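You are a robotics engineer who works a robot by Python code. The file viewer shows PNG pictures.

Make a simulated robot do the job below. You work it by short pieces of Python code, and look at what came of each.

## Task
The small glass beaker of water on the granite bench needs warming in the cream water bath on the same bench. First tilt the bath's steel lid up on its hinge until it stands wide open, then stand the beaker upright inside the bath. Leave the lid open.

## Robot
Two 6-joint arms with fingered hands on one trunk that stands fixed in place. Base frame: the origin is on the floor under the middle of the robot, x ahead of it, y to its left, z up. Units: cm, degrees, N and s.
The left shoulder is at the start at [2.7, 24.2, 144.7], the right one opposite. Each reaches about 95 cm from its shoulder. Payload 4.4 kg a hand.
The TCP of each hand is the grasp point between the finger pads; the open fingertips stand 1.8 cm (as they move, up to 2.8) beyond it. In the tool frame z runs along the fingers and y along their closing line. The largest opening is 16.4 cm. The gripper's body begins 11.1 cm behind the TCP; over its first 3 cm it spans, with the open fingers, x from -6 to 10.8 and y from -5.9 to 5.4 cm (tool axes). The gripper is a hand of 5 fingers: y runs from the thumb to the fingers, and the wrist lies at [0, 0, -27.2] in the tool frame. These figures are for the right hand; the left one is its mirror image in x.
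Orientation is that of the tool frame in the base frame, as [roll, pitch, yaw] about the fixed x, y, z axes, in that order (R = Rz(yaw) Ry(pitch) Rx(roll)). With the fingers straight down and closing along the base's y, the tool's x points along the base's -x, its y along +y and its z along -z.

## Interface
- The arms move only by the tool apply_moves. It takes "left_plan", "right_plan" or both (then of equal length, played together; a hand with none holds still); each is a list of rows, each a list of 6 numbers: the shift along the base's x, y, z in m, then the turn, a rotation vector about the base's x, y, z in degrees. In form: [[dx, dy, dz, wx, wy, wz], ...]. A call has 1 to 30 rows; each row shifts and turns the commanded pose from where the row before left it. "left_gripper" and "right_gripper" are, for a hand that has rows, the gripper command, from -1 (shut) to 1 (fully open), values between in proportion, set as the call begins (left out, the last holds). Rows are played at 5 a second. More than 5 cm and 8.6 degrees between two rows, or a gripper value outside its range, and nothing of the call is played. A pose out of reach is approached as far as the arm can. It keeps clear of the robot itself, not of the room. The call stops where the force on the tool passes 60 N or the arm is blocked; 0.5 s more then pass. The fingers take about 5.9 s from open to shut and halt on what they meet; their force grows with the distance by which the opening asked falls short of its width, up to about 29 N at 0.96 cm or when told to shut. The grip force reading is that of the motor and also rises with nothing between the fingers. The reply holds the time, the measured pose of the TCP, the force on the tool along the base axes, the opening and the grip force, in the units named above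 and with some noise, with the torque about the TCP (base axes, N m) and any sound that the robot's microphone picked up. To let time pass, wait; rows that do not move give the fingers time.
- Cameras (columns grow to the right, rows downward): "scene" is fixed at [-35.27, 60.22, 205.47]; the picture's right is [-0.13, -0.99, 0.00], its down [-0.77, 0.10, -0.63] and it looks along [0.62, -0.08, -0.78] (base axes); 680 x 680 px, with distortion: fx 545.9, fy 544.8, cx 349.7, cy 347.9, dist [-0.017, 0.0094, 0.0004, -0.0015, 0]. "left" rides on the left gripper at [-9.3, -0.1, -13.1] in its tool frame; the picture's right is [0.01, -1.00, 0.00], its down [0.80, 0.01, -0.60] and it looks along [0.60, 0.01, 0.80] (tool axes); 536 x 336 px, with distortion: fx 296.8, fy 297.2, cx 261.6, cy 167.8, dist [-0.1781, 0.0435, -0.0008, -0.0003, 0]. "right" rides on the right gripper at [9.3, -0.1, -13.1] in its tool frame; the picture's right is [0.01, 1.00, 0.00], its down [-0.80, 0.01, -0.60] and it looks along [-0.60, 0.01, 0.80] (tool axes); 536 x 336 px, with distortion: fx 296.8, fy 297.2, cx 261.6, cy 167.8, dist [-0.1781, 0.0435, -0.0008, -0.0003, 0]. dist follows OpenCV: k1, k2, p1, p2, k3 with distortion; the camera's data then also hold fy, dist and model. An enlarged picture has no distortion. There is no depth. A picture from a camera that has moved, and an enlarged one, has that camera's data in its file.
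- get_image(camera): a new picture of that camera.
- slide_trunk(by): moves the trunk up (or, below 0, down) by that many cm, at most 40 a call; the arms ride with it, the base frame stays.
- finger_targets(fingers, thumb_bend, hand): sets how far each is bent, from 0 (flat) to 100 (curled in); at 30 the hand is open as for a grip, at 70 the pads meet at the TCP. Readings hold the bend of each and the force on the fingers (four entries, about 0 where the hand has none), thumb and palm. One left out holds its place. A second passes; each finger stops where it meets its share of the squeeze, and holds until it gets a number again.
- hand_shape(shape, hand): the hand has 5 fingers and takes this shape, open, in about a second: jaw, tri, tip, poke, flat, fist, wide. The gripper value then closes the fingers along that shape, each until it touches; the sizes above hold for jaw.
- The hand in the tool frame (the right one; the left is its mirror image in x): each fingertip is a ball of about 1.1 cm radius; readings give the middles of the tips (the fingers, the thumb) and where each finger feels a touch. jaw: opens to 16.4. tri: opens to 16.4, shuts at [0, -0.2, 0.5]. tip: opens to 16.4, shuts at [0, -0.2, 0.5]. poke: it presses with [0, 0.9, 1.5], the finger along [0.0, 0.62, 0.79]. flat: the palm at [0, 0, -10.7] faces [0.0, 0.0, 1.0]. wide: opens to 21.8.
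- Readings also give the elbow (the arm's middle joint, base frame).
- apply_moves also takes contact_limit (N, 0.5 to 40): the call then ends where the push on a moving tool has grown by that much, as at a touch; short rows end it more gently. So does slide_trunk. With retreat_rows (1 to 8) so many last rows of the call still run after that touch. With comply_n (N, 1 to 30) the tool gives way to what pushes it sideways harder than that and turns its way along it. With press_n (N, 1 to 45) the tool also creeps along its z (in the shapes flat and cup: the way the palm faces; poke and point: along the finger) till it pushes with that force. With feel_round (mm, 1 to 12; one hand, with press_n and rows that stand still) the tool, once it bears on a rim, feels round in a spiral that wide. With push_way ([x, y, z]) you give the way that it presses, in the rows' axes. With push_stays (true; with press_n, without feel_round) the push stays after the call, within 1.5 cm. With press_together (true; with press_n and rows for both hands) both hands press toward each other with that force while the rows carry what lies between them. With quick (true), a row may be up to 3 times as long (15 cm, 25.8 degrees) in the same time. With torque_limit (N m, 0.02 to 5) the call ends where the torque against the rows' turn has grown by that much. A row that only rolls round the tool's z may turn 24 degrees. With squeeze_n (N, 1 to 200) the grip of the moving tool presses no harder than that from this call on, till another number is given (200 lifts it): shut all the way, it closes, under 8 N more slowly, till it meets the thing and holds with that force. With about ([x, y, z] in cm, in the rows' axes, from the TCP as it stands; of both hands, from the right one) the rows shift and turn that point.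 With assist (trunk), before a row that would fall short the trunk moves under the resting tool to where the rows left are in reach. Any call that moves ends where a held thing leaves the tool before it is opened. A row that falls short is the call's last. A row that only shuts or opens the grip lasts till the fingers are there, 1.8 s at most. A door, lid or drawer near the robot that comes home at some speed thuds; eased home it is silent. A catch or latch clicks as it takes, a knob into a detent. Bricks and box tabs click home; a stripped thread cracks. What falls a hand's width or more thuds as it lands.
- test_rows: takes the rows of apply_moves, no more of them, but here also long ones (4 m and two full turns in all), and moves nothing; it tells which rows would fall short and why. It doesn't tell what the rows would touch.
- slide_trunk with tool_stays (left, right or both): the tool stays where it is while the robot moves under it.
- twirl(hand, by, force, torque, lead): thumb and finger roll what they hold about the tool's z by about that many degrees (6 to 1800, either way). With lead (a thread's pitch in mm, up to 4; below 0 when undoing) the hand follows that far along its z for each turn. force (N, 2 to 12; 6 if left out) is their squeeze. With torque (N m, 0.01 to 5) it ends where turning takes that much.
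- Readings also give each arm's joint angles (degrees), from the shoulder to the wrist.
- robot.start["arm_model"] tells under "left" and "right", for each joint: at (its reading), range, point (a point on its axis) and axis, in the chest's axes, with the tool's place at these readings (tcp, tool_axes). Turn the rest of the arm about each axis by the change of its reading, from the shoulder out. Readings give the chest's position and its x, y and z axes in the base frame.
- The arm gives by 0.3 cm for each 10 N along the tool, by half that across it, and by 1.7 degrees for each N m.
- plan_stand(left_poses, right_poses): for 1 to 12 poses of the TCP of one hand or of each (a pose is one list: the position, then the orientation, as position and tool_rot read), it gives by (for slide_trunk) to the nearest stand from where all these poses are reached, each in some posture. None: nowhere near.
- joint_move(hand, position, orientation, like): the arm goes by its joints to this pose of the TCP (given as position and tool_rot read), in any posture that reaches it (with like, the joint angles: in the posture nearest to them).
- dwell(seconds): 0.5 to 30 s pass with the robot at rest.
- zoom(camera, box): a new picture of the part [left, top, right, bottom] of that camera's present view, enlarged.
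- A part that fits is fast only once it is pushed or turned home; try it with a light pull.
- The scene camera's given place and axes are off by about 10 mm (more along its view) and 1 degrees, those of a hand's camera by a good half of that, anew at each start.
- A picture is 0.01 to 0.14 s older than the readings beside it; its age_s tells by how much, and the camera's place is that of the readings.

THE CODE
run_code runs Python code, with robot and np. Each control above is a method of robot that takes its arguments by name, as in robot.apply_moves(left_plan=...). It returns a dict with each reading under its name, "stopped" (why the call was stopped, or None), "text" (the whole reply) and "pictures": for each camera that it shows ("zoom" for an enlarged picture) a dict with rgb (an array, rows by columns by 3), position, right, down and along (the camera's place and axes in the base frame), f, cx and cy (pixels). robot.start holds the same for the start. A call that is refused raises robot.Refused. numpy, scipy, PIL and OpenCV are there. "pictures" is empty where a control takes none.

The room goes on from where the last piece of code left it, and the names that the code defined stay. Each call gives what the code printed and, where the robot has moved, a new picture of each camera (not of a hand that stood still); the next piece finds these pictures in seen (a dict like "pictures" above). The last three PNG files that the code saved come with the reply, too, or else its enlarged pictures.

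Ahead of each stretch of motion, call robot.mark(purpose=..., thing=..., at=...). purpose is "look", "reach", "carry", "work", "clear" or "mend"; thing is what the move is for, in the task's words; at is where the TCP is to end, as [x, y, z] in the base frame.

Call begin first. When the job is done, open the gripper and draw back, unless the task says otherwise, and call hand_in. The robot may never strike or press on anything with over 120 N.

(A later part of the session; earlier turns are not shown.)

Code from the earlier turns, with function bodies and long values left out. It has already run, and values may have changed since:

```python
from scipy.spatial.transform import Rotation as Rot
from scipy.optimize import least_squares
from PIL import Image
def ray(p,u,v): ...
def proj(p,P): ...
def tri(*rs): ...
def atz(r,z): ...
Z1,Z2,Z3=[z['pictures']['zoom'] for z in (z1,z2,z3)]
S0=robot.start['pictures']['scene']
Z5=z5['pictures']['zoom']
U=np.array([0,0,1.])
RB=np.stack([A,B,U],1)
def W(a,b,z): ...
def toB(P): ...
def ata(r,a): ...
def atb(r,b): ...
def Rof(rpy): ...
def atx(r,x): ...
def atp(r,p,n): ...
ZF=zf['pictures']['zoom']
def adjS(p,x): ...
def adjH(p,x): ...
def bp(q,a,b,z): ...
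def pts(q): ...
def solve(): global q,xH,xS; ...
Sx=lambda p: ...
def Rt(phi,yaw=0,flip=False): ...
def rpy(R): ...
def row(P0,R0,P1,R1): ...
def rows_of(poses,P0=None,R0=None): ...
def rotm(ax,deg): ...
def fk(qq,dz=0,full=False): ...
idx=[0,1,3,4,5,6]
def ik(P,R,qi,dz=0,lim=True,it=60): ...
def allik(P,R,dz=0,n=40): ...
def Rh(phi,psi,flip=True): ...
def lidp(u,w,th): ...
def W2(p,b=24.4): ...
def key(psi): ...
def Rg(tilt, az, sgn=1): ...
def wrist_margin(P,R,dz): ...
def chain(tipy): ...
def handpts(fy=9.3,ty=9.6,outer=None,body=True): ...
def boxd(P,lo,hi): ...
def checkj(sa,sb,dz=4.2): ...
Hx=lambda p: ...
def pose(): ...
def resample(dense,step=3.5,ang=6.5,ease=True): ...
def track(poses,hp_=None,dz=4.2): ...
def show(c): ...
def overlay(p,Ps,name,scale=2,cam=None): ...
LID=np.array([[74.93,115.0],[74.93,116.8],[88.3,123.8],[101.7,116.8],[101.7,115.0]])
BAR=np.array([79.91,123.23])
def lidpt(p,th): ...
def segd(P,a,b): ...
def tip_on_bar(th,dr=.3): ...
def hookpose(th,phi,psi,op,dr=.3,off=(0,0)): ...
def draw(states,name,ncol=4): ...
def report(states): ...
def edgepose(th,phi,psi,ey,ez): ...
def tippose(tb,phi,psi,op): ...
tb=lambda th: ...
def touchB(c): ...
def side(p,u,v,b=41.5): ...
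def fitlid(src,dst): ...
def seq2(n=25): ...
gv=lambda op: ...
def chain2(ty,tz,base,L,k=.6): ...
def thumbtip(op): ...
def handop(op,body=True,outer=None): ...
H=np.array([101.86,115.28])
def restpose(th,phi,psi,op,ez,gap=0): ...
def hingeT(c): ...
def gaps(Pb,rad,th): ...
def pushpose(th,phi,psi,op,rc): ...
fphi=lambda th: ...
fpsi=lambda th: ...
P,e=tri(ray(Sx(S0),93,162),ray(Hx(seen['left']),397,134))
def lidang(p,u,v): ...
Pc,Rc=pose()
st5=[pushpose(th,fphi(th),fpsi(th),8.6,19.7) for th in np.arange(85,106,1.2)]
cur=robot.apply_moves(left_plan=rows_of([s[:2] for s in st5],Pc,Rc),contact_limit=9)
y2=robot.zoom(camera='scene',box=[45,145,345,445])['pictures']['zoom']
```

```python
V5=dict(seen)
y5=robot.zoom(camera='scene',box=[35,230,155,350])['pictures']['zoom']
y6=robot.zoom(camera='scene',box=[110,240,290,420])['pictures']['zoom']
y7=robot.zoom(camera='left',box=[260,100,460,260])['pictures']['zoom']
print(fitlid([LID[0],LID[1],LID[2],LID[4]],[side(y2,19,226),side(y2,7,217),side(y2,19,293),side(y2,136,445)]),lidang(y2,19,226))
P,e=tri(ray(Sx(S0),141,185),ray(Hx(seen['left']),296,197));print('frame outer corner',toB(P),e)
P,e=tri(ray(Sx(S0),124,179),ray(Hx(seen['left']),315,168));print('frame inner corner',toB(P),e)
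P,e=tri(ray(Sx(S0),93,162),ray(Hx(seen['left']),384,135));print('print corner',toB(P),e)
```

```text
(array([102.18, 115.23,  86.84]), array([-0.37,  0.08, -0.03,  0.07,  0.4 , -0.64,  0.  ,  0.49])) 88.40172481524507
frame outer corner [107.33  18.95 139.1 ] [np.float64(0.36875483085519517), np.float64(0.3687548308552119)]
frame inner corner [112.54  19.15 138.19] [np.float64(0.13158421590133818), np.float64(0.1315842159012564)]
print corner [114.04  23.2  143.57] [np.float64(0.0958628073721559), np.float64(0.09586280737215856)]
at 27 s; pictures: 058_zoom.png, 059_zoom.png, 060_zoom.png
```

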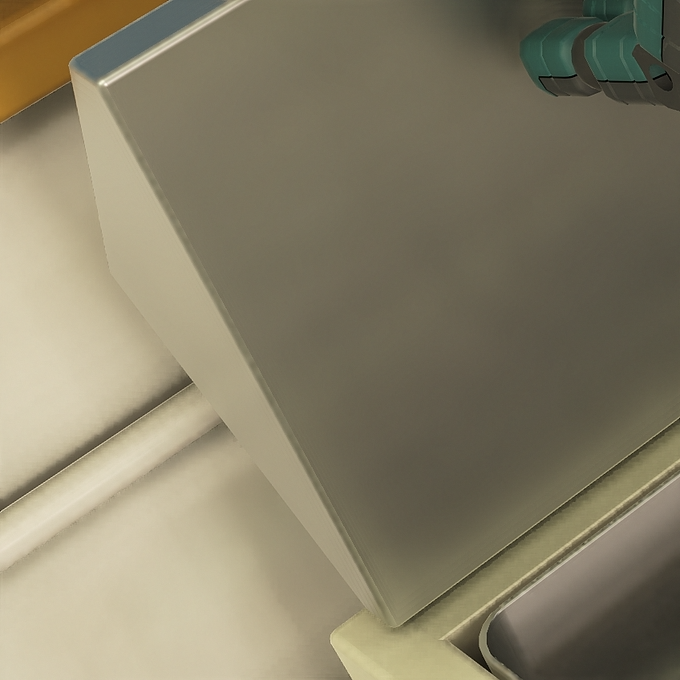

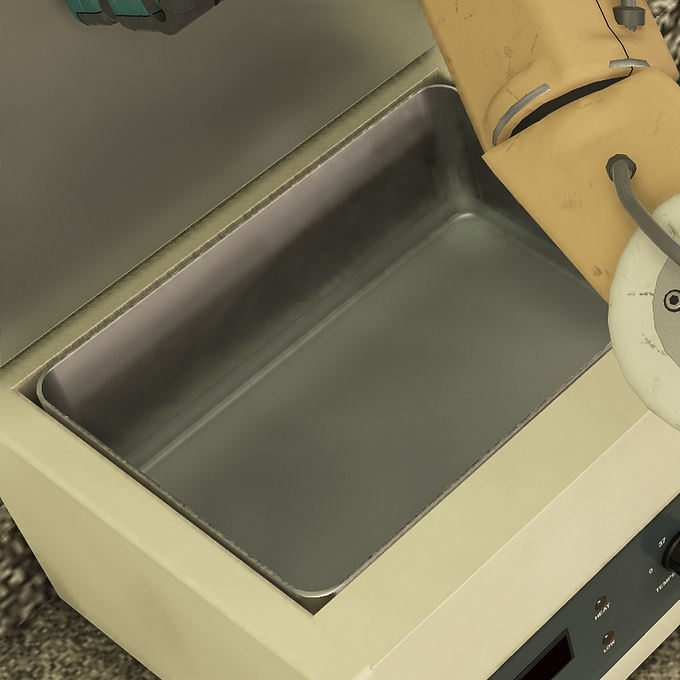

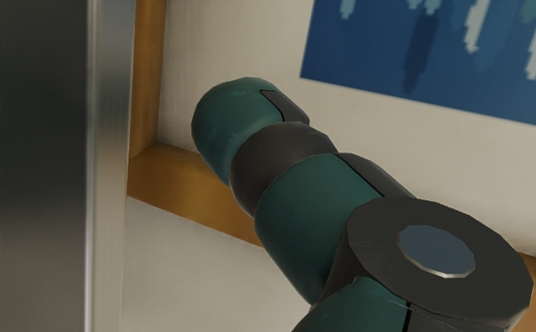

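```python
def tri2(r1,r2):
    (o1,d1),(o2,d2)=[(toB(o)[[0,2]],toB(d)[[0,2]]) for o,d in(r1,r2)]
    t=np.linalg.solve(np.stack([d1,-d2],1),o2-o1);return o1+d1*t[0]
print('frame bottom front edge',tri2(ray(Sx(y5),0,124),ray(Hx(y7),262,248)),tri2(ray(Sx(y5),70,81),ray(Hx(y7),126,195)))
print('frame inner back edge',tri2(ray(Sx(y2),0,181),ray(Hx(y7),198,154)))
print(fitlid([LID[0],LID[1],LID[2],LID[4]],[side(y5,99,85),side(y5,69,63),side(y5,110,272),side(y5,394,629)]))
print('bar',lidpt(BAR,88),'ridge',lidpt(LID[2],88))
print('conduit',[toB(ata(ray(Sx(y5),100,468),a)) for a in(112,113,114)])
for n_,p in[('BL',(11,387)),('FL',(314,615)),('BR',(440,69))]:print(n_,toB(atz(ray(Sx(y6),*p),115)))
print('rim back',toB(atz(ray(Sx(y6),240,222),115)),'rim front',toB(atz(ray(Sx(y6),480,462),115)))
for z in(100,102,104,106):print(z,'floor corner',toB(atz(ray(Sx(y6),462,212),z)),'back edge',toB(atz(ray(Sx(y6),240,388),z)))
y8=robot.zoom(camera='scene',box=[70,165,150,245])['pictures']['zoom']
```

```text
frame bottom front edge [ 92.98 148.71] [ 98.52 144.64]
frame inner back edge [105.63 143.01]
(array([101.87, 115.18,  88.3 ]), array([-0.18, -0.01,  0.13, -0.03,  0.14,  0.07, -0.09, -0.03]))
bar [109.04 137.49] ridge [109.9  129.13]
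conduit [array([112.  ,  44.74, 120.22]), array([113.  ,  44.5 , 119.33]), array([114.  ,  44.26, 118.44])]
BL [100.45  40.57 115.  ]
FL [ 75.87  40.55 115.  ]
BR [100.15   7.61 115.  ]
rim back [100.    24.32 115.  ] rim front [ 76.06  28.36 115.  ]
100 floor corner [102.29   7.   100.  ] back edge [102.48  27.05 100.  ]
102 floor corner [100.67   8.16 102.  ] back edge [100.86  27.82 102.  ]
104 floor corner [ 99.05   9.31 104.  ] back edge [ 99.23  28.59 104.  ]
106 floor corner [ 97.42  10.47 106.  ] back edge [ 97.61  29.36 106.  ]
at 27 s; pictures: 061_zoom.png
```

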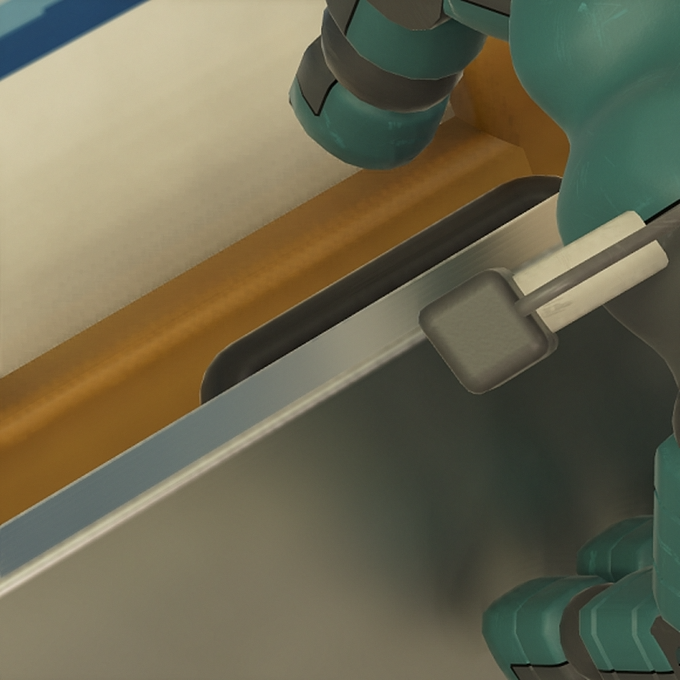

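```python
Pc,Rc=pose()
st5=[pushpose(th,fphi(th),fpsi(th),8.6,19.6) for th in np.arange(89,96,.9)]
print(toB(st5[0][0]-Pc))
cur=robot.apply_moves(left_plan=rows_of([s[:2] for s in st5],Pc,Rc),contact_limit=7);show(cur);print(touchB(cur),hingeT(cur))
y5b=robot.zoom(camera='scene',box=[35,230,155,350])['pictures']['zoom']
```

```text
[ 0.31 -0.03  0.09]
t 28.3 stopped stopped in row 3 (left hand): the force on the tool changed by as much as was asked; the commanded pose now lies on the row's line, as far along as the tool got posB [101.91  24.01 139.91] rot [-127.4, 6.5, -37.3] F(B) [-4.45  0.21 -0.4 ] T [-0.08, 0.21, -0.18]
 open 8.52 bend [49.0, 49.0] ff [0.0, 0.1, 0.1, 4.5, 0.0, 0.0] grip 0.1 q [30.5, 78.5, 0.0, 63.2, 36.1, -69.1, -149.5] chest z 148.8
 tips tool [[-4.29, 5.36, 0.68], [-1.37, 5.46, 0.62], [1.36, 5.32, 0.73], [4.3, 5.49, 0.71], [-0.02, -5.55, 0.39]]
 tips B [[98.6, 28.4, 135.8], [98.9, 25.5, 135.4], [99.4, 22.8, 135.1], [99.7, 19.9, 134.7], [105.6, 24.1, 144.1]]
{'left_touch': [None, None, None, [4.41, 4.8, 1.4], None], "left joints allow a turn about the tool's z of": [20.0, -320.0], 'stopped in row 3 (left hand)': "the force on the tool changed by as much as was asked; the commanded pose now lies on the row's line, as far along as the tool got"}
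[None, None, None, [100.64, 19.95, 134.78], None] -0.8919566375368342
at 28 s; pictures: scene, 063_zoom.png
```

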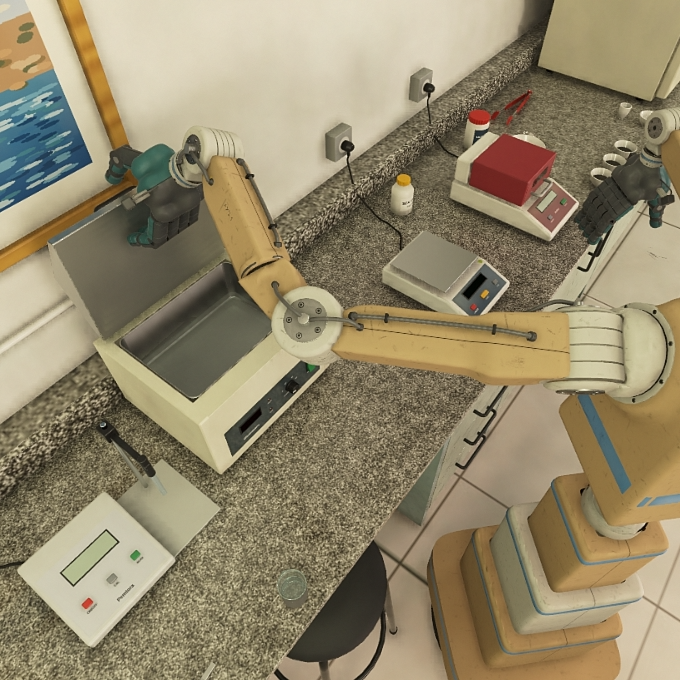

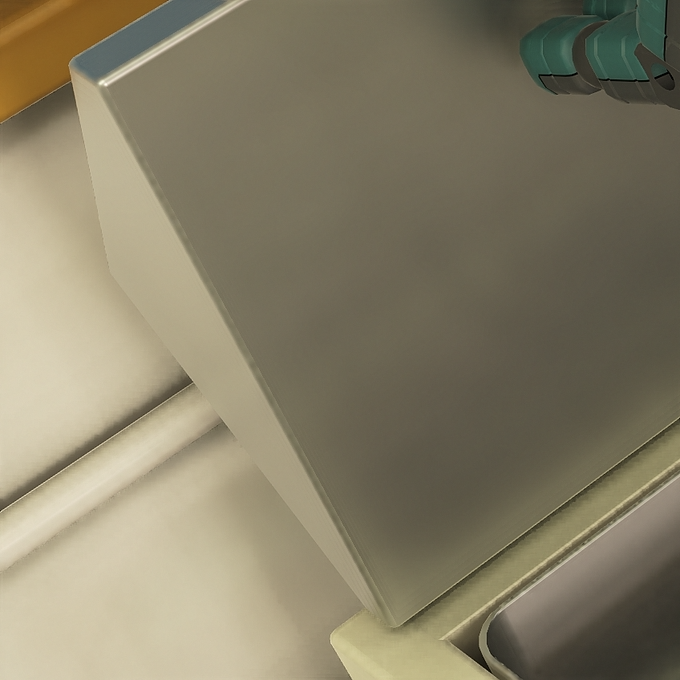

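```python
from scipy.interpolate import CubicSpline
ZB0=91.8
print('stand',toB(atz(ray(Sx(ZF),412,524),ZB0+.8)));pb=toB(atz(ray(Sx(ZF),412,524),ZB0+.8))
print('top',toB(ata(ray(Sx(ZF),293,353),pb[0])),'probe',toB(atb(ray(Sx(ZF),402,450),pb[1])),toB(atb(ray(Sx(ZF),466,548),pb[1])))
print('thing at picture bottom',toB(atz(ray(Sx(S0),211,665),ZB0)))
OB={'bath':([71.1,5.2,90],[104,43,115]),'knob':([68.8,8,96],[72,24,105]),'lid':([100.5,6.6,115],[111,41.6,142.3]),'stand':([71,52,90],[86,58,120]),'ph':([64,60,90],[90,83,99]),'bench':([37.2,-200,80],[115,200,ZB0]),'beaker':([39.8,49,90],[45.4,54.4,98.8])}
def clear(p,r,hh,skip=()):
    Pb=(hh[:,:3]@r.T+p)@RB
    d={k:(boxd(Pb,*v)-hh[:,3]).min() for k,v in OB.items() if k not in skip};k=min(d,key=d.get);return k,round(float(d[k]),1)
def track(poses,ops,skip=()):
    s=np.array(cur['left_joint angles'])
    for (p,r),op in zip(poses,ops):
        s,e=ik(p,r,s,4.2);ps=fk(s,4.2,True)[2]
        print(toB(p),np.round(s[idx]),round(e,1),clear(p,r,handop(op),skip),'elbow',np.round(toB(ps[3])),'z',r[:,2])
Pc,Rc=pose()
Rgr=Rg(30,170);K=W(42.53,51.71,97.0);hdir=np.array([np.cos(np.radians(170)),np.sin(np.radians(170)),0])
Ppg=K-hdir*6+U*5
wps=[(Pc,Rc),(W(92,24,139),Rh(40,17)),(W(76,25,129.5),Rh(52,28)),(W(58,32,119),Rg(33,150)),(Ppg,Rgr)]
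s=np.array(cur['left_joint angles']);js=[]
for p,r in wps: s,e=ik(p,r,s,4.2);js.append(s);print(toB(p),np.round(s),round(e,2))
print(ik(K,Rgr,s,4.2))
```

```text
stand [82.81 54.7  92.6 ]
top [ 82.81  54.71 118.65] probe [ 72.74  54.7  117.34] [ 72.63  54.7  102.56]
thing at picture bottom [46.58 69.99 91.8 ]
[101.91  24.01 139.91] [  34.   76.    0.   60.   34.  -68. -152.] 0.0
[ 92.  24. 139.] [  12.   90.    0.   87.   42.  -79. -127.] 0.0
[ 76.   25.  129.5] [-15. 108.   0. 111.  58. -85. -98.] 0.21
[ 58.  32. 119.] [ -29.  108.    0.  108.   90.  -89. -106.] 0.9
[ 45.97  46.8  102.  ] [-55.  90.   0. 101.  79. -67. -99.] 0.0
(array([ -53.42,   75.74,    0.  ,   95.76,   67.23,  -69.05, -105.73]), np.float64(0.00013774075462061818))
at 28 s; pictures: none, as the robot has not moved
```

```python
from scipy.special import comb
def bez(C,ts):
    n=len(C)-1;return np.array([sum(comb(n,i)*t**i*(1-t)**(n-i)*C[i] for i in range(n+1)) for t in ts])
Ppg=K-hdir*7+U*3.8
sA=js[0];sB,e=ik(Ppg,Rgr,js[-1],4.2);print(sB,e,clear(Ppg,Rgr,handop(9)))
h9=handop(9)[::3];h9=np.vstack([h9,handop(9)[[17,35,53,71,89,-3,-2,-1]]])
ts=np.linspace(0,1,26)
def mk(x):
    C=[sA]
    for i in range(3): c=sA+(sB-sA)*(i+1)/4;c=c.copy();c[idx]+=x[6*i:6*i+6];C.append(c)
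    return C+[sB]
def res(x):
    Q=bez(mk(x),ts);F=[fk(s,4.2) for s in Q];r=[]
    Ps=np.array([f[0] for f in F]);r+=list(np.diff(Ps,axis=0).ravel()*.5)
    r+=list(np.diff(np.array([f[1] for f in F]),axis=0).ravel()*8);r+=list(np.diff(Q,axis=0).ravel()*.1)
    for t,s,(p,R) in zip(ts,Q,F):
        Pb=(h9[:,:3]@R.T+p)@RB
        r.append(3*max(0,5-(boxd(Pb,*OB['bath'])-h9[:,3]).min()));r.append(max(0,s[1]-85));r.append(max(0,-s[5]-105))
    return np.array(r)
sol=least_squares(res,np.zeros(18),max_nfev=25,diff_step=None)
dense=[fk(s,4.2) for s in bez(mk(sol.x),np.linspace(0,1,80))]
plan=resample(dense,4.3,7.5);track(plan,[9]*len(plan));rows=rows_of(plan,Pc,Rc);print(len(rows),robot.test_rows(left_plan=rows)['text'])
print([toB(p+r@thumbtip(8.6)) for p,r in plan[:4]])
```

```text
[ -49.25   83.62    0.    100.09   73.85  -73.57 -100.43] 3.452779224659982e-05 ('beaker', 3.5)
[100.94  24.95 139.6 ] [  32.   77.   61.   35.  -71. -152.] 0.0 ('lid', 0.3) elbow [ 51.  30. 145.] z [ 0.4   0.68 -0.62]
[ 99.09  27.02 138.66] [  29.   79.   63.   36.  -74. -151.] 0.0 ('lid', -0.9) elbow [ 51.  31. 146.] z [ 0.33  0.68 -0.65]
[ 96.71  30.08 137.06] [  25.   81.   65.   36.  -79. -151.] 0.0 ('lid', -2.2) elbow [ 50.  33. 146.] z [ 0.22  0.7  -0.68]
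[ 94.41  33.19 135.43] [  21.   82.   67.   36.  -83. -151.] 0.0 ('lid', -0.2) elbow [ 49.  34. 146.] z [ 0.12  0.71 -0.7 ]
[ 92.06  36.27 133.84] [  17.   83.   68.   35.  -87. -151.] 0.0 ('lid', 1.9) elbow [ 48.  35. 146.] z [ 0.    0.72 -0.7 ]
[ 89.58  39.29 132.31] [  13.   84.   69.   34.  -90. -150.] 0.0 ('lid', 4.0) elbow [ 48.  36. 146.] z [-0.11  0.72 -0.69]
[ 86.91  42.17 130.84] [   9.   84.   70.   34.  -93. -149.] 0.0 ('lid', 6.3) elbow [ 47.  37. 146.] z [-0.21  0.71 -0.67]
[ 84.02  44.82 129.35] [   4.   85.   71.   33.  -97. -148.] 0.0 ('bath', 7.8) elbow [ 46.  38. 146.] z [-0.32  0.7  -0.64]
[ 80.91  47.14 127.77] [  -1.   85.   73.   33. -100. -145.] 0.0 ('stand', 5.9) elbow [ 45.  39. 146.] z [-0.41  0.69 -0.6 ]
[ 77.59  48.96 125.97] [  -6.   85.   76.   35. -102. -142.] 0.0 ('stand', 3.5) elbow [ 44.  40. 146.] z [-0.49  0.66 -0.57]
[ 74.18  50.17 123.87] [ -12.   85.   79.   37. -104. -137.] 0.0 ('stand', 2.1) elbow [ 43.  41. 146.] z [-0.55  0.63 -0.54]
[ 70.79  50.77 121.49] [ -17.   85.   82.   40. -105. -132.] 0.0 ('stand', 1.3) elbow [ 42.  42. 146.] z [-0.59  0.6  -0.54]
[ 67.45  50.87 118.95] [ -22.   85.   86.   44. -105. -126.] 0.0 ('stand', -1.3) elbow [ 41.  43. 146.] z [-0.61  0.57 -0.55]
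[ 64.17  50.63 116.35] [ -26.   85.   90.   48. -104. -121.] 0.0 ('stand', -0.7) elbow [ 40.  43. 146.] z [-0.62  0.53 -0.58]
[ 60.9   50.16 113.77] [ -30.   85.   93.   52. -102. -116.] 0.0 ('stand', 1.9) elbow [ 40.  44. 146.] z [-0.63  0.48 -0.61]
[ 57.64  49.5  111.22] [ -34.   85.   96.   57.  -99. -112.] 0.0 ('bath', 4.6) elbow [ 39.  45. 147.] z [-0.63  0.42 -0.66]
[ 54.4   48.68 108.69] [ -38.   85.   98.   61.  -95. -108.] 0.0 ('bath', 6.7) elbow [ 38.  45. 147.] z [-0.62  0.34 -0.7 ]
[ 51.23  47.73 106.11] [ -42.   85.  100.   66.  -89. -104.] 0.0 ('beaker', 5.9) elbow [ 37.  46. 147.] z [-0.6   0.26 -0.75]
[ 48.37  46.7  103.4 ] [ -46.   84.  100.   70.  -82. -102.] 0.0 ('beaker', 5.0) elbow [ 36.  47. 148.] z [-0.56  0.17 -0.81]
[ 46.98  46.15 101.61] [ -48.   84.  100.   73.  -76. -101.] 0.0 ('beaker', 4.1) elbow [ 36.  47. 148.] z [-0.52  0.11 -0.85]
[ 46.55  45.98 100.8 ] [ -49.   84.  100.   74.  -74. -100.] 0.0 ('beaker', 3.5) elbow [ 35.  47. 148.] z [-0.49  0.09 -0.87]
21 every row is in reach
left fingertips at the last pose, as now bent (base frame): [[-4.5, 60.7, 102.3], [-2.0, 60.3, 100.8], [0.4, 59.9, 99.4], [2.9, 59.5, 97.9], [1.3, 70.9, 100.5]]
[array([104.82,  24.92, 143.85]), array([103.21,  26.91, 142.68]), array([101.13,  29.88, 140.75]), array([ 99.1 ,  32.94, 138.76])]
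at 28 s; pictures: scene
```

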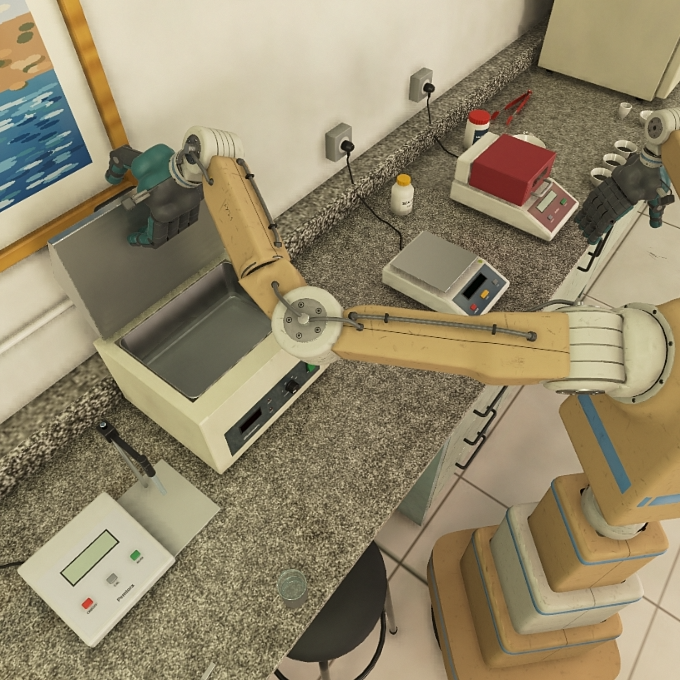

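```python
Pr,Rr=W(94,25,140.6),Rh(38,18)
sA,e=ik(Pr,Rr,js[0],4.2);print(sA,e)
def res(x):
    Q=bez(mk(x),ts);F=[fk(s,4.2) for s in Q];r=[]
    Ps=np.array([f[0] for f in F]);r+=list(np.diff(Ps,axis=0).ravel()*.6)
    r+=list(np.diff(np.array([f[1] for f in F]),axis=0).ravel()*8);r+=list(np.diff(Q,axis=0).ravel()*.1)
    for t,s,(p,R) in zip(ts,Q,F):
        Pb=(h9[:,:3]@R.T+p)@RB
        r.append(3*max(0,4.5-(boxd(Pb,*OB['bath'])-h9[:,3]).min()));r.append(3*max(0,7-(boxd(Pb,*OB['stand'])-h9[:,3]).min()));r.append(max(0,s[1]-89));r.append(max(0,-s[5]-105))
    return np.array(r)
sol=least_squares(res,np.zeros(18),max_nfev=30)
from scipy.spatial.transform import Slerp
sl=Slerp([0,1],Rot.from_matrix([Rc,Rr]))
dense=[(Pc+(Pr-Pc)*t+U*.8*np.sin(np.pi*t),sl(t).as_matrix()) for t in np.linspace(0,1,10)[:-1]]+[fk(s,4.2) for s in bez(mk(sol.x),np.linspace(0,1,80))]
plan=resample(dense,4.3,7.5);track(plan,[9]*len(plan));rows=rows_of(plan,Pc,Rc);print(len(rows),robot.test_rows(left_plan=rows)['text'])
print([toB(p+r@thumbtip(8.6)) for p,r in plan[:4]])
```

```text
[  16.24   86.95    0.     82.26   37.46  -79.18 -131.17] 7.776546008993604e-06
[100.6   24.18 140.42] [  31.   78.   64.   34.  -71. -149.] 0.0 ('lid', 1.0) elbow [ 51.  30. 146.] z [ 0.41  0.69 -0.6 ]
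[ 97.71  24.54 141.06] [  25.   82.   72.   35.  -75. -141.] 0.0 ('lid', 1.9) elbow [ 50.  33. 146.] z [ 0.37  0.72 -0.6 ]
[ 93.6   25.07 140.32] [  16.   87.   83.   38.  -80. -131.] 0.0 ('lid', 2.5) elbow [ 48.  35. 148.] z [ 0.3   0.75 -0.59]
[ 90.09  25.07 137.9 ] [  14.   88.   87.   41.  -87. -128.] 0.0 ('lid', 4.7) elbow [ 48.  36. 148.] z [ 0.21  0.72 -0.66]
[ 86.6   24.54 135.49] [  11.   88.   91.   44.  -93. -123.] 0.0 ('lid', 7.9) elbow [ 47.  36. 149.] z [ 0.15  0.7  -0.7 ]
[ 83.13  24.02 133.05] [   8.   88.   96.   47.  -97. -118.] 0.0 ('lid', 11.2) elbow [ 47.  37. 148.] z [ 0.09  0.67 -0.74]
[ 79.65  23.75 130.57] [   5.   89.  101.   49. -100. -112.] 0.0 ('bath', 9.5) elbow [ 46.  38. 148.] z [ 0.03  0.65 -0.76]
[ 76.18  23.84 128.08] [   2.   89.  105.   52. -103. -107.] 0.0 ('bath', 7.1) elbow [ 46.  38. 148.] z [-0.03  0.62 -0.78]
[ 72.75  24.32 125.58] [  -2.   89.  108.   55. -104. -102.] 0.0 ('bath', 4.8) elbow [ 45.  39. 148.] z [-0.09  0.6  -0.8 ]
[ 69.39  25.2  123.09] [  -6.   89.  112.   57. -105.  -97.] 0.0 ('bath', 4.5) elbow [ 45.  40. 148.] z [-0.15  0.57 -0.81]
[ 66.14  26.48 120.62] [ -10.   89.  114.   59. -105.  -93.] 0.0 ('bath', 6.5) elbow [ 44.  40. 148.] z [-0.21  0.54 -0.82]
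[ 63.05  28.11 118.16] [ -15.   89.  115.   61. -105.  -89.] 0.0 ('bath', 4.5) elbow [ 43.  41. 148.] z [-0.28  0.5  -0.82]
[ 60.14  30.06 115.71] [ -20.   89.  116.   63. -103.  -87.] 0.0 ('bath', 4.8) elbow [ 42.  42. 148.] z [-0.34  0.46 -0.82]
[ 57.45  32.29 113.24] [ -25.   89.  115.   65. -100.  -86.] 0.0 ('bath', 6.0) elbow [ 42.  43. 148.] z [-0.4   0.41 -0.82]
[ 54.98  34.75 110.77] [-30.  88. 114.  66. -97. -86.] 0.0 ('bath', 7.6) elbow [ 41.  43. 148.] z [-0.45  0.35 -0.82]
[ 52.71  37.4  108.3 ] [-35.  88. 111.  68. -92. -88.] 0.0 ('bath', 9.2) elbow [ 39.  44. 148.] z [-0.49  0.29 -0.82]
[ 50.6   40.18 105.83] [-40.  87. 108.  70. -87. -91.] 0.0 ('bench', 9.4) elbow [ 38.  45. 148.] z [-0.51  0.22 -0.83]
[ 48.59  43.04 103.37] [-44.  85. 104.  71. -81. -95.] 0.0 ('beaker', 7.2) elbow [ 37.  46. 148.] z [-0.51  0.15 -0.84]
[ 47.2   45.04 101.63] [-48.  84. 101.  73. -76. -99.] 0.0 ('beaker', 4.7) elbow [ 36.  47. 148.] z [-0.5   0.11 -0.86]
[ 46.55  45.98 100.8 ] [ -49.   84.  100.   74.  -74. -100.] 0.0 ('beaker', 3.5) elbow [ 35.  47. 148.] z [-0.49  0.09 -0.87]
20 every row is in reach
left fingertips at the last pose, as now bent (base frame): [[-4.5, 60.7, 102.3], [-2.0, 60.3, 100.8], [0.4, 59.9, 99.4], [2.9, 59.5, 97.9], [1.3, 70.9, 100.5]]
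[array([104.37,  24.2 , 144.77]), array([101.48,  24.59, 145.42]), array([ 97.42,  25.19, 144.63]), array([ 94.27,  25.38, 141.84])]
at 28 s; pictures: scene
```

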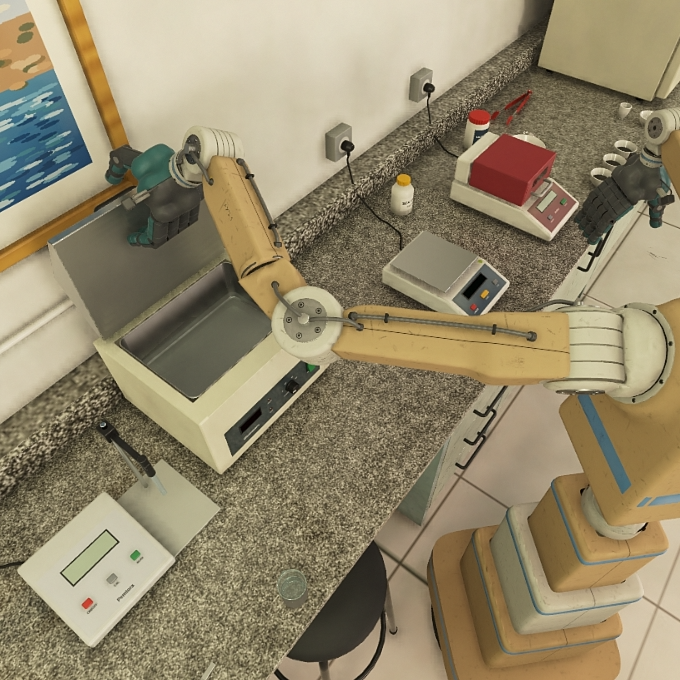

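```python
robot.mark(purpose='clear',thing="the bath's steel lid",at=[float(v) for v in plan[5][0]])
cur=robot.apply_moves(left_plan=rows[:6],left_gripper=gv(9.0));print(cur['stopped'],toB(cur['left_position']),cur['left_joint angles'])
Lt=cur['pictures']['left'];Image.fromarray(Lt['rgb']).resize((1072,672)).save('tank.png')
if cur['stopped'] is None:
    robot.mark(purpose='reach',thing='the small glass beaker of water',at=[float(v) for v in K])
    cur=robot.apply_moves(left_plan=rows[6:]);show(cur);Pc,Rc=plan[-1]
b1=robot.zoom(camera='left',box=[140,0,380,170])['pictures']['zoom'];Image.fromarray(b1['rgb']).save('b1.png')
b2=robot.zoom(camera='scene',box=[240,500,380,640])['pictures']['zoom'];Image.fromarray(b2['rgb']).save('b2.png')
```

```text
None [ 83.06  23.94 133.05] [4.4, 93.2, 0.0, 98.8, 50.3, -94.3, -112.9]
Traceback (most recent call last):
  File "code39", line 3, in <module>
    Lt=cur['pictures']['left'];Image.fromarray(Lt['rgb']).resize((1072,672)).save('tank.png')
       ~~~~~~~~~~~~~~~^^^^^^^^
KeyError: 'left'
at 31 s; pictures: scene, left
```

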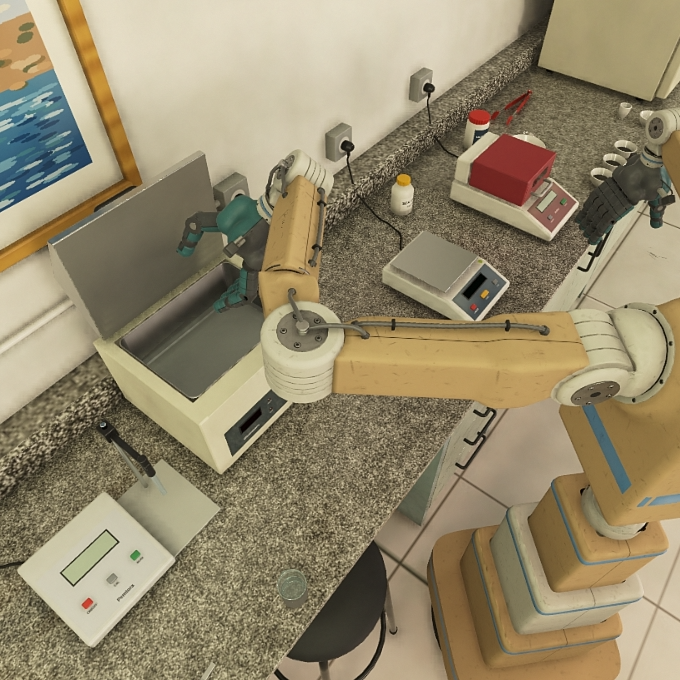

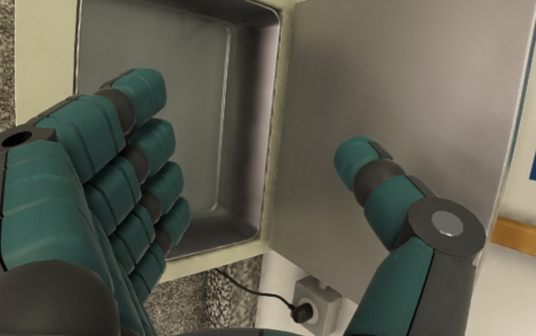

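```python
Lt=seen['left']
for z in(102,103,104,105):print(z,toB(atz(ray(Hx(Lt),228,29),z)),toB(atz(ray(Hx(Lt),215,208),z)),toB(atz(ray(Sx(y6),462,214),z)))
t1=robot.zoom(camera='left',box=[150,0,310,100])['pictures']['zoom']
robot.mark(purpose='reach',thing='the small glass beaker of water',at=[float(v) for v in K])
cur=robot.apply_moves(left_plan=rows[6:]);show(cur);Pc,Rc=plan[-1]
b1=robot.zoom(camera='left',box=[140,0,380,170])['pictures']['zoom']
b2=robot.zoom(camera='scene',box=[240,500,380,640])['pictures']['zoom']
```

```text
102 [ 99.93  39.67 102.  ] [100.1    8.57 102.  ] [100.53   8.29 102.  ]
103 [ 99.3   39.38 103.  ] [ 99.47   9.01 103.  ] [ 99.72   8.87 103.  ]
104 [ 98.68  39.1  104.  ] [ 98.84   9.44 104.  ] [ 98.91   9.45 104.  ]
105 [ 98.06  38.82 105.  ] [ 98.21   9.87 105.  ] [ 98.11  10.02 105.  ]
t 33.7 stopped None posB [ 46.32  45.96 100.7 ] rot [-179.2, 30.1, -9.5] F(B) [ 0.28  0.85 -0.3 ] T [-0.01, -0.01, 0.01]
 open 8.98 bend [48.0, 48.0] ff [0.0, 0.0, 0.0, 0.0, 0.0, 0.1] grip 0.2 q [-51.9, 85.3, 0.0, 102.3, 73.7, -71.1, -97.6] chest z 148.79
 tips tool [[-4.24, 5.6, 0.75], [-1.38, 5.62, 0.71], [1.36, 5.62, 0.67], [4.34, 5.65, 0.72], [0.0, -5.92, 0.41]]
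 tips B [[39.4, 46.0, 102.1], [40.8, 44.0, 100.7], [42.2, 42.1, 99.4], [43.7, 40.0, 97.8], [51.0, 49.5, 100.4]]
{"left joints allow a turn about the tool's z of": [70.0, -270.0]}
at 34 s; pictures: scene, left, 071_zoom.png, 073_zoom.png, 074_zoom.png
```

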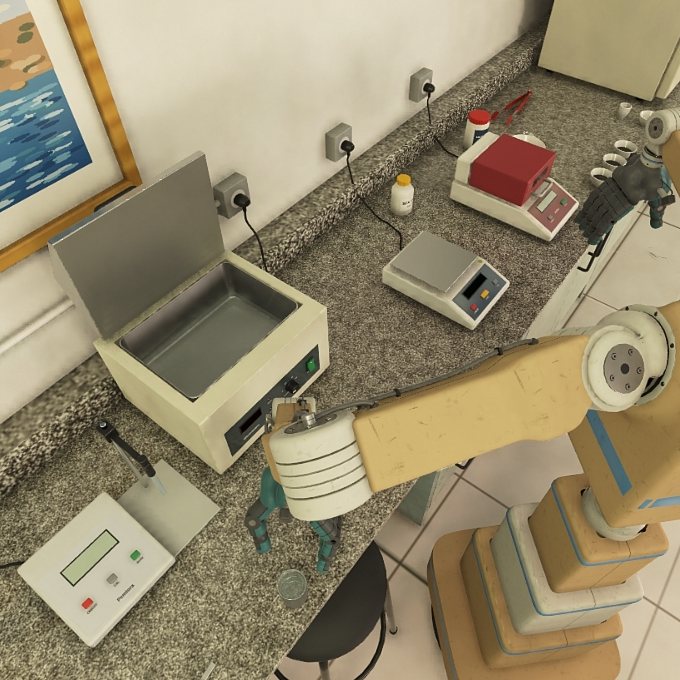

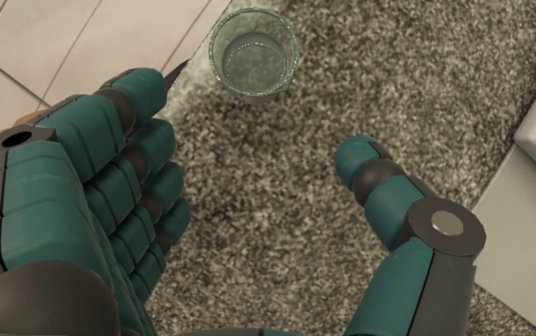

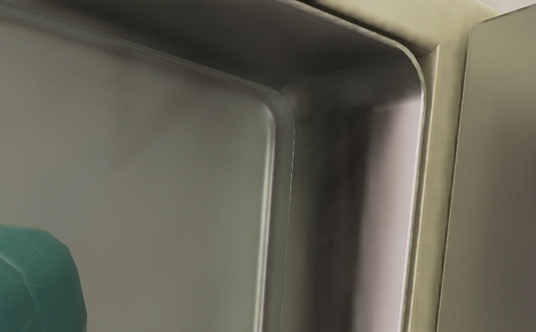

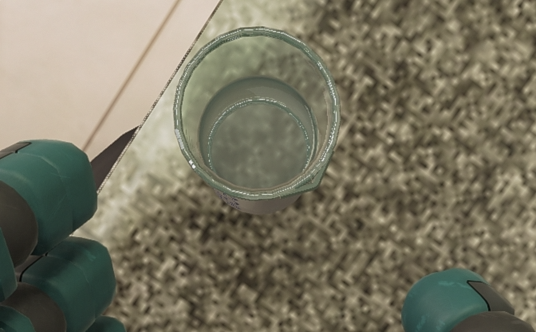

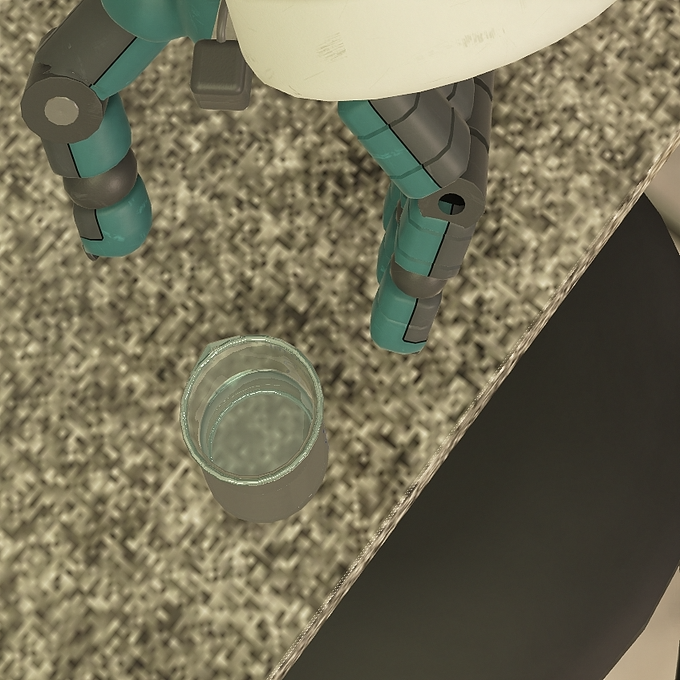

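```python
P,e=tri(ray(Sx(Z2),320,306),ray(Hx(b1),257,112.5),ray(Hx(Z5),227,239));print('rim',toB(P),e)
P2,e=tri(ray(Sx(Z2),320,306),ray(Hx(b1),257,112.5));print('rim2',toB(P2),e)
for z in(98,98.5,99,99.5):
    c=atz(ray(Hx(b1),257,112.5),z);print(z,toB(c),np.linalg.norm(atz(ray(Hx(b1),174,112),z)-atz(ray(Hx(b1),341,112),z)),np.linalg.norm(atz(ray(Sx(Z2),229,306),z)-atz(ray(Sx(Z2),411,306),z)))
for z in(91,92,93):print('bench edge',z,toB(atz(ray(Hx(b1),222,0),z))[0],toB(atz(ray(Hx(b1),98,193),z))[0],toB(atz(ray(Sx(b2),270,680),z))[0], 'base near edge',np.linalg.norm((atz(ray(Hx(b1),259,214),z)-P)[:2]))
T=np.array(cur['left_fingertips'])@Rof(cur['left_tool_rot']).T+cur['left_position'];print(proj(Sx(b2),T))
```

```text
rim [42.46 51.68 98.79] [np.float64(0.06598423687468785), np.float64(0.14922942888624838), np.float64(0.09555510070557495)]
rim2 [42.4  51.68 98.99] [np.float64(0.0896962187743952), np.float64(0.08969621877439686)]
98 [42.17 51.84 98.  ] 5.7756877091633605 5.491585117209264
98.5 [42.26 51.73 98.5 ] 5.62414856119497 5.465798965678001
99 [42.34 51.62 99.  ] 5.472609413226594 5.440012814146739
99.5 [42.43 51.51 99.5 ] 5.3210702652582045 5.414226662615477
bench edge 91 36.82673268444704 36.815741022281884 37.27425125147409 base near edge 2.486855259050554
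bench edge 92 37.15646079793001 37.14589097124388 37.10086912723769 base near edge 2.5833235735692655
bench edge 93 37.48618891141299 37.476040920205875 36.9274870030013 base near edge 2.679911984039283
[[406.34 313.01]
 [412.16 257.58]
 [416.97 207.05]
 [422.65 156.68]
 [121.01 212.41]]
at 34 s; pictures: none, as the robot has not moved
```

```python
KC=W(42.38,51.65,97.0);K=KC-.28*hdir
Pm,Rm=pose()
dense=[(Pm+(K-Pm)*t,Slerp([0,1],Rot.from_matrix([Rm,Rgr]))(t).as_matrix()) for t in np.linspace(0,1,10)]
plan=resample(dense,2.0,5);track(plan,[9]*len(plan),skip=('beaker',))
cur=robot.apply_moves(left_plan=rows_of(plan,Pm,Rm),left_gripper=gv(7.6));show(cur);Pc,Rc=plan[-1]
if cur['stopped'] is None and np.linalg.norm(pose()[0]-K)<.5:
    cur=robot.apply_moves(left_plan=[[0]*6],left_gripper=gv(3.7),squeeze_n=10);show(cur);print(touchB(cur))
b1=robot.zoom(camera='left',box=[130,70,400,270])['pictures']['zoom']
b2=robot.zoom(camera='scene',box=[230,510,360,640])['pictures']['zoom']
```

```text
[ 46.01  46.41 100.4 ] [ -50.   83.  101.   72.  -73. -100.] 0.0 ('bench', 4.7) elbow [ 35.  47. 148.] z [-0.49  0.1  -0.87]
[45.36 47.35 99.76] [ -51.   82.  100.   71.  -72. -100.] 0.0 ('bench', 4.1) elbow [ 34.  48. 147.] z [-0.49  0.09 -0.87]
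[44.43 48.69 98.85] [ -52.   80.   99.   70.  -71. -102.] 0.0 ('bench', 3.2) elbow [ 33.  48. 147.] z [-0.49  0.09 -0.87]
[43.5  50.04 97.94] [ -53.   78.   98.   68.  -70. -104.] 0.0 ('bench', 2.3) elbow [ 32.  49. 146.] z [-0.49  0.09 -0.87]
[42.85 50.98 97.3 ] [ -53.   76.   97.   68.  -70. -105.] 0.0 ('bench', 1.6) elbow [ 31.  49. 146.] z [-0.49  0.09 -0.87]
[42.54 51.42 97.  ] [ -53.   76.   96.   67.  -69. -105.] 0.0 ('bench', 1.3) elbow [ 31.  49. 146.] z [-0.49  0.09 -0.87]
t 35.9 stopped None posB [42.57 51.19 97.06] rot [-179.7, 30.2, -9.9] F(B) [ 0.42  0.28 -0.5 ] T [-0.01, 0.01, 0.01]
 open 7.61 bend [51.0, 51.0] ff [0.0, 0.1, 0.0, 0.1, 0.0, 0.0] grip 0.0 q [-54.7, 76.8, 0.0, 97.6, 67.3, -68.4, -103.7] chest z 148.79
 tips tool [[-4.33, 4.94, 0.69], [-1.41, 4.88, 0.68], [1.43, 4.89, 0.69], [4.35, 4.89, 0.67], [-0.05, -5.21, 0.41]]
 tips B [[36.2, 51.7, 98.6], [37.7, 49.7, 97.2], [39.1, 47.7, 95.7], [40.5, 45.6, 94.3], [46.7, 54.4, 96.8]]
{"left joints allow a turn about the tool's z of": [60.0, -270.0]}
t 37.4 stopped None posB [42.6  51.15 97.04] rot [-179.8, 30.2, -9.9] F(B) [ 0.49  0.07 -1.1 ] T [-0.02, -0.03, -0.01]
 open 4.28 bend [60.0, 59.0] ff [0.1, 1.1, 6.8, 0.0, 8.0, 0.0] grip 10.0 q [-54.7, 76.8, 0.0, 97.6, 67.3, -68.4, -103.7] chest z 148.79
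 tips tool [[-4.36, 3.07, 0.54], [-1.45, 3.06, 0.6], [1.39, 3.11, 0.57], [4.31, 3.05, 0.56], [0.0, -3.64, 0.31]]
 tips B [[37.8, 52.7, 98.8], [39.2, 50.7, 97.2], [40.6, 48.6, 95.8], [42.1, 46.6, 94.4], [45.5, 53.4, 96.8]]
{'left_mean force': [-0.12, -0.03, -0.02], 'left_touch': [None, [-1.06, 2.36, 0.41], [1.28, 2.3, 0.71], None, [0.2, -2.41, 0.21]], 'right_mean force': [0.02, 0.09, -0.06], "left joints allow a turn about the tool's z of": [60.0, -270.0]}
[None, [40.03, 50.71, 97.21], [41.15, 49.21, 95.78], None, [44.62, 52.47, 96.77]]
at 37 s; pictures: scene, left, 078_zoom.png, 079_zoom.png
```

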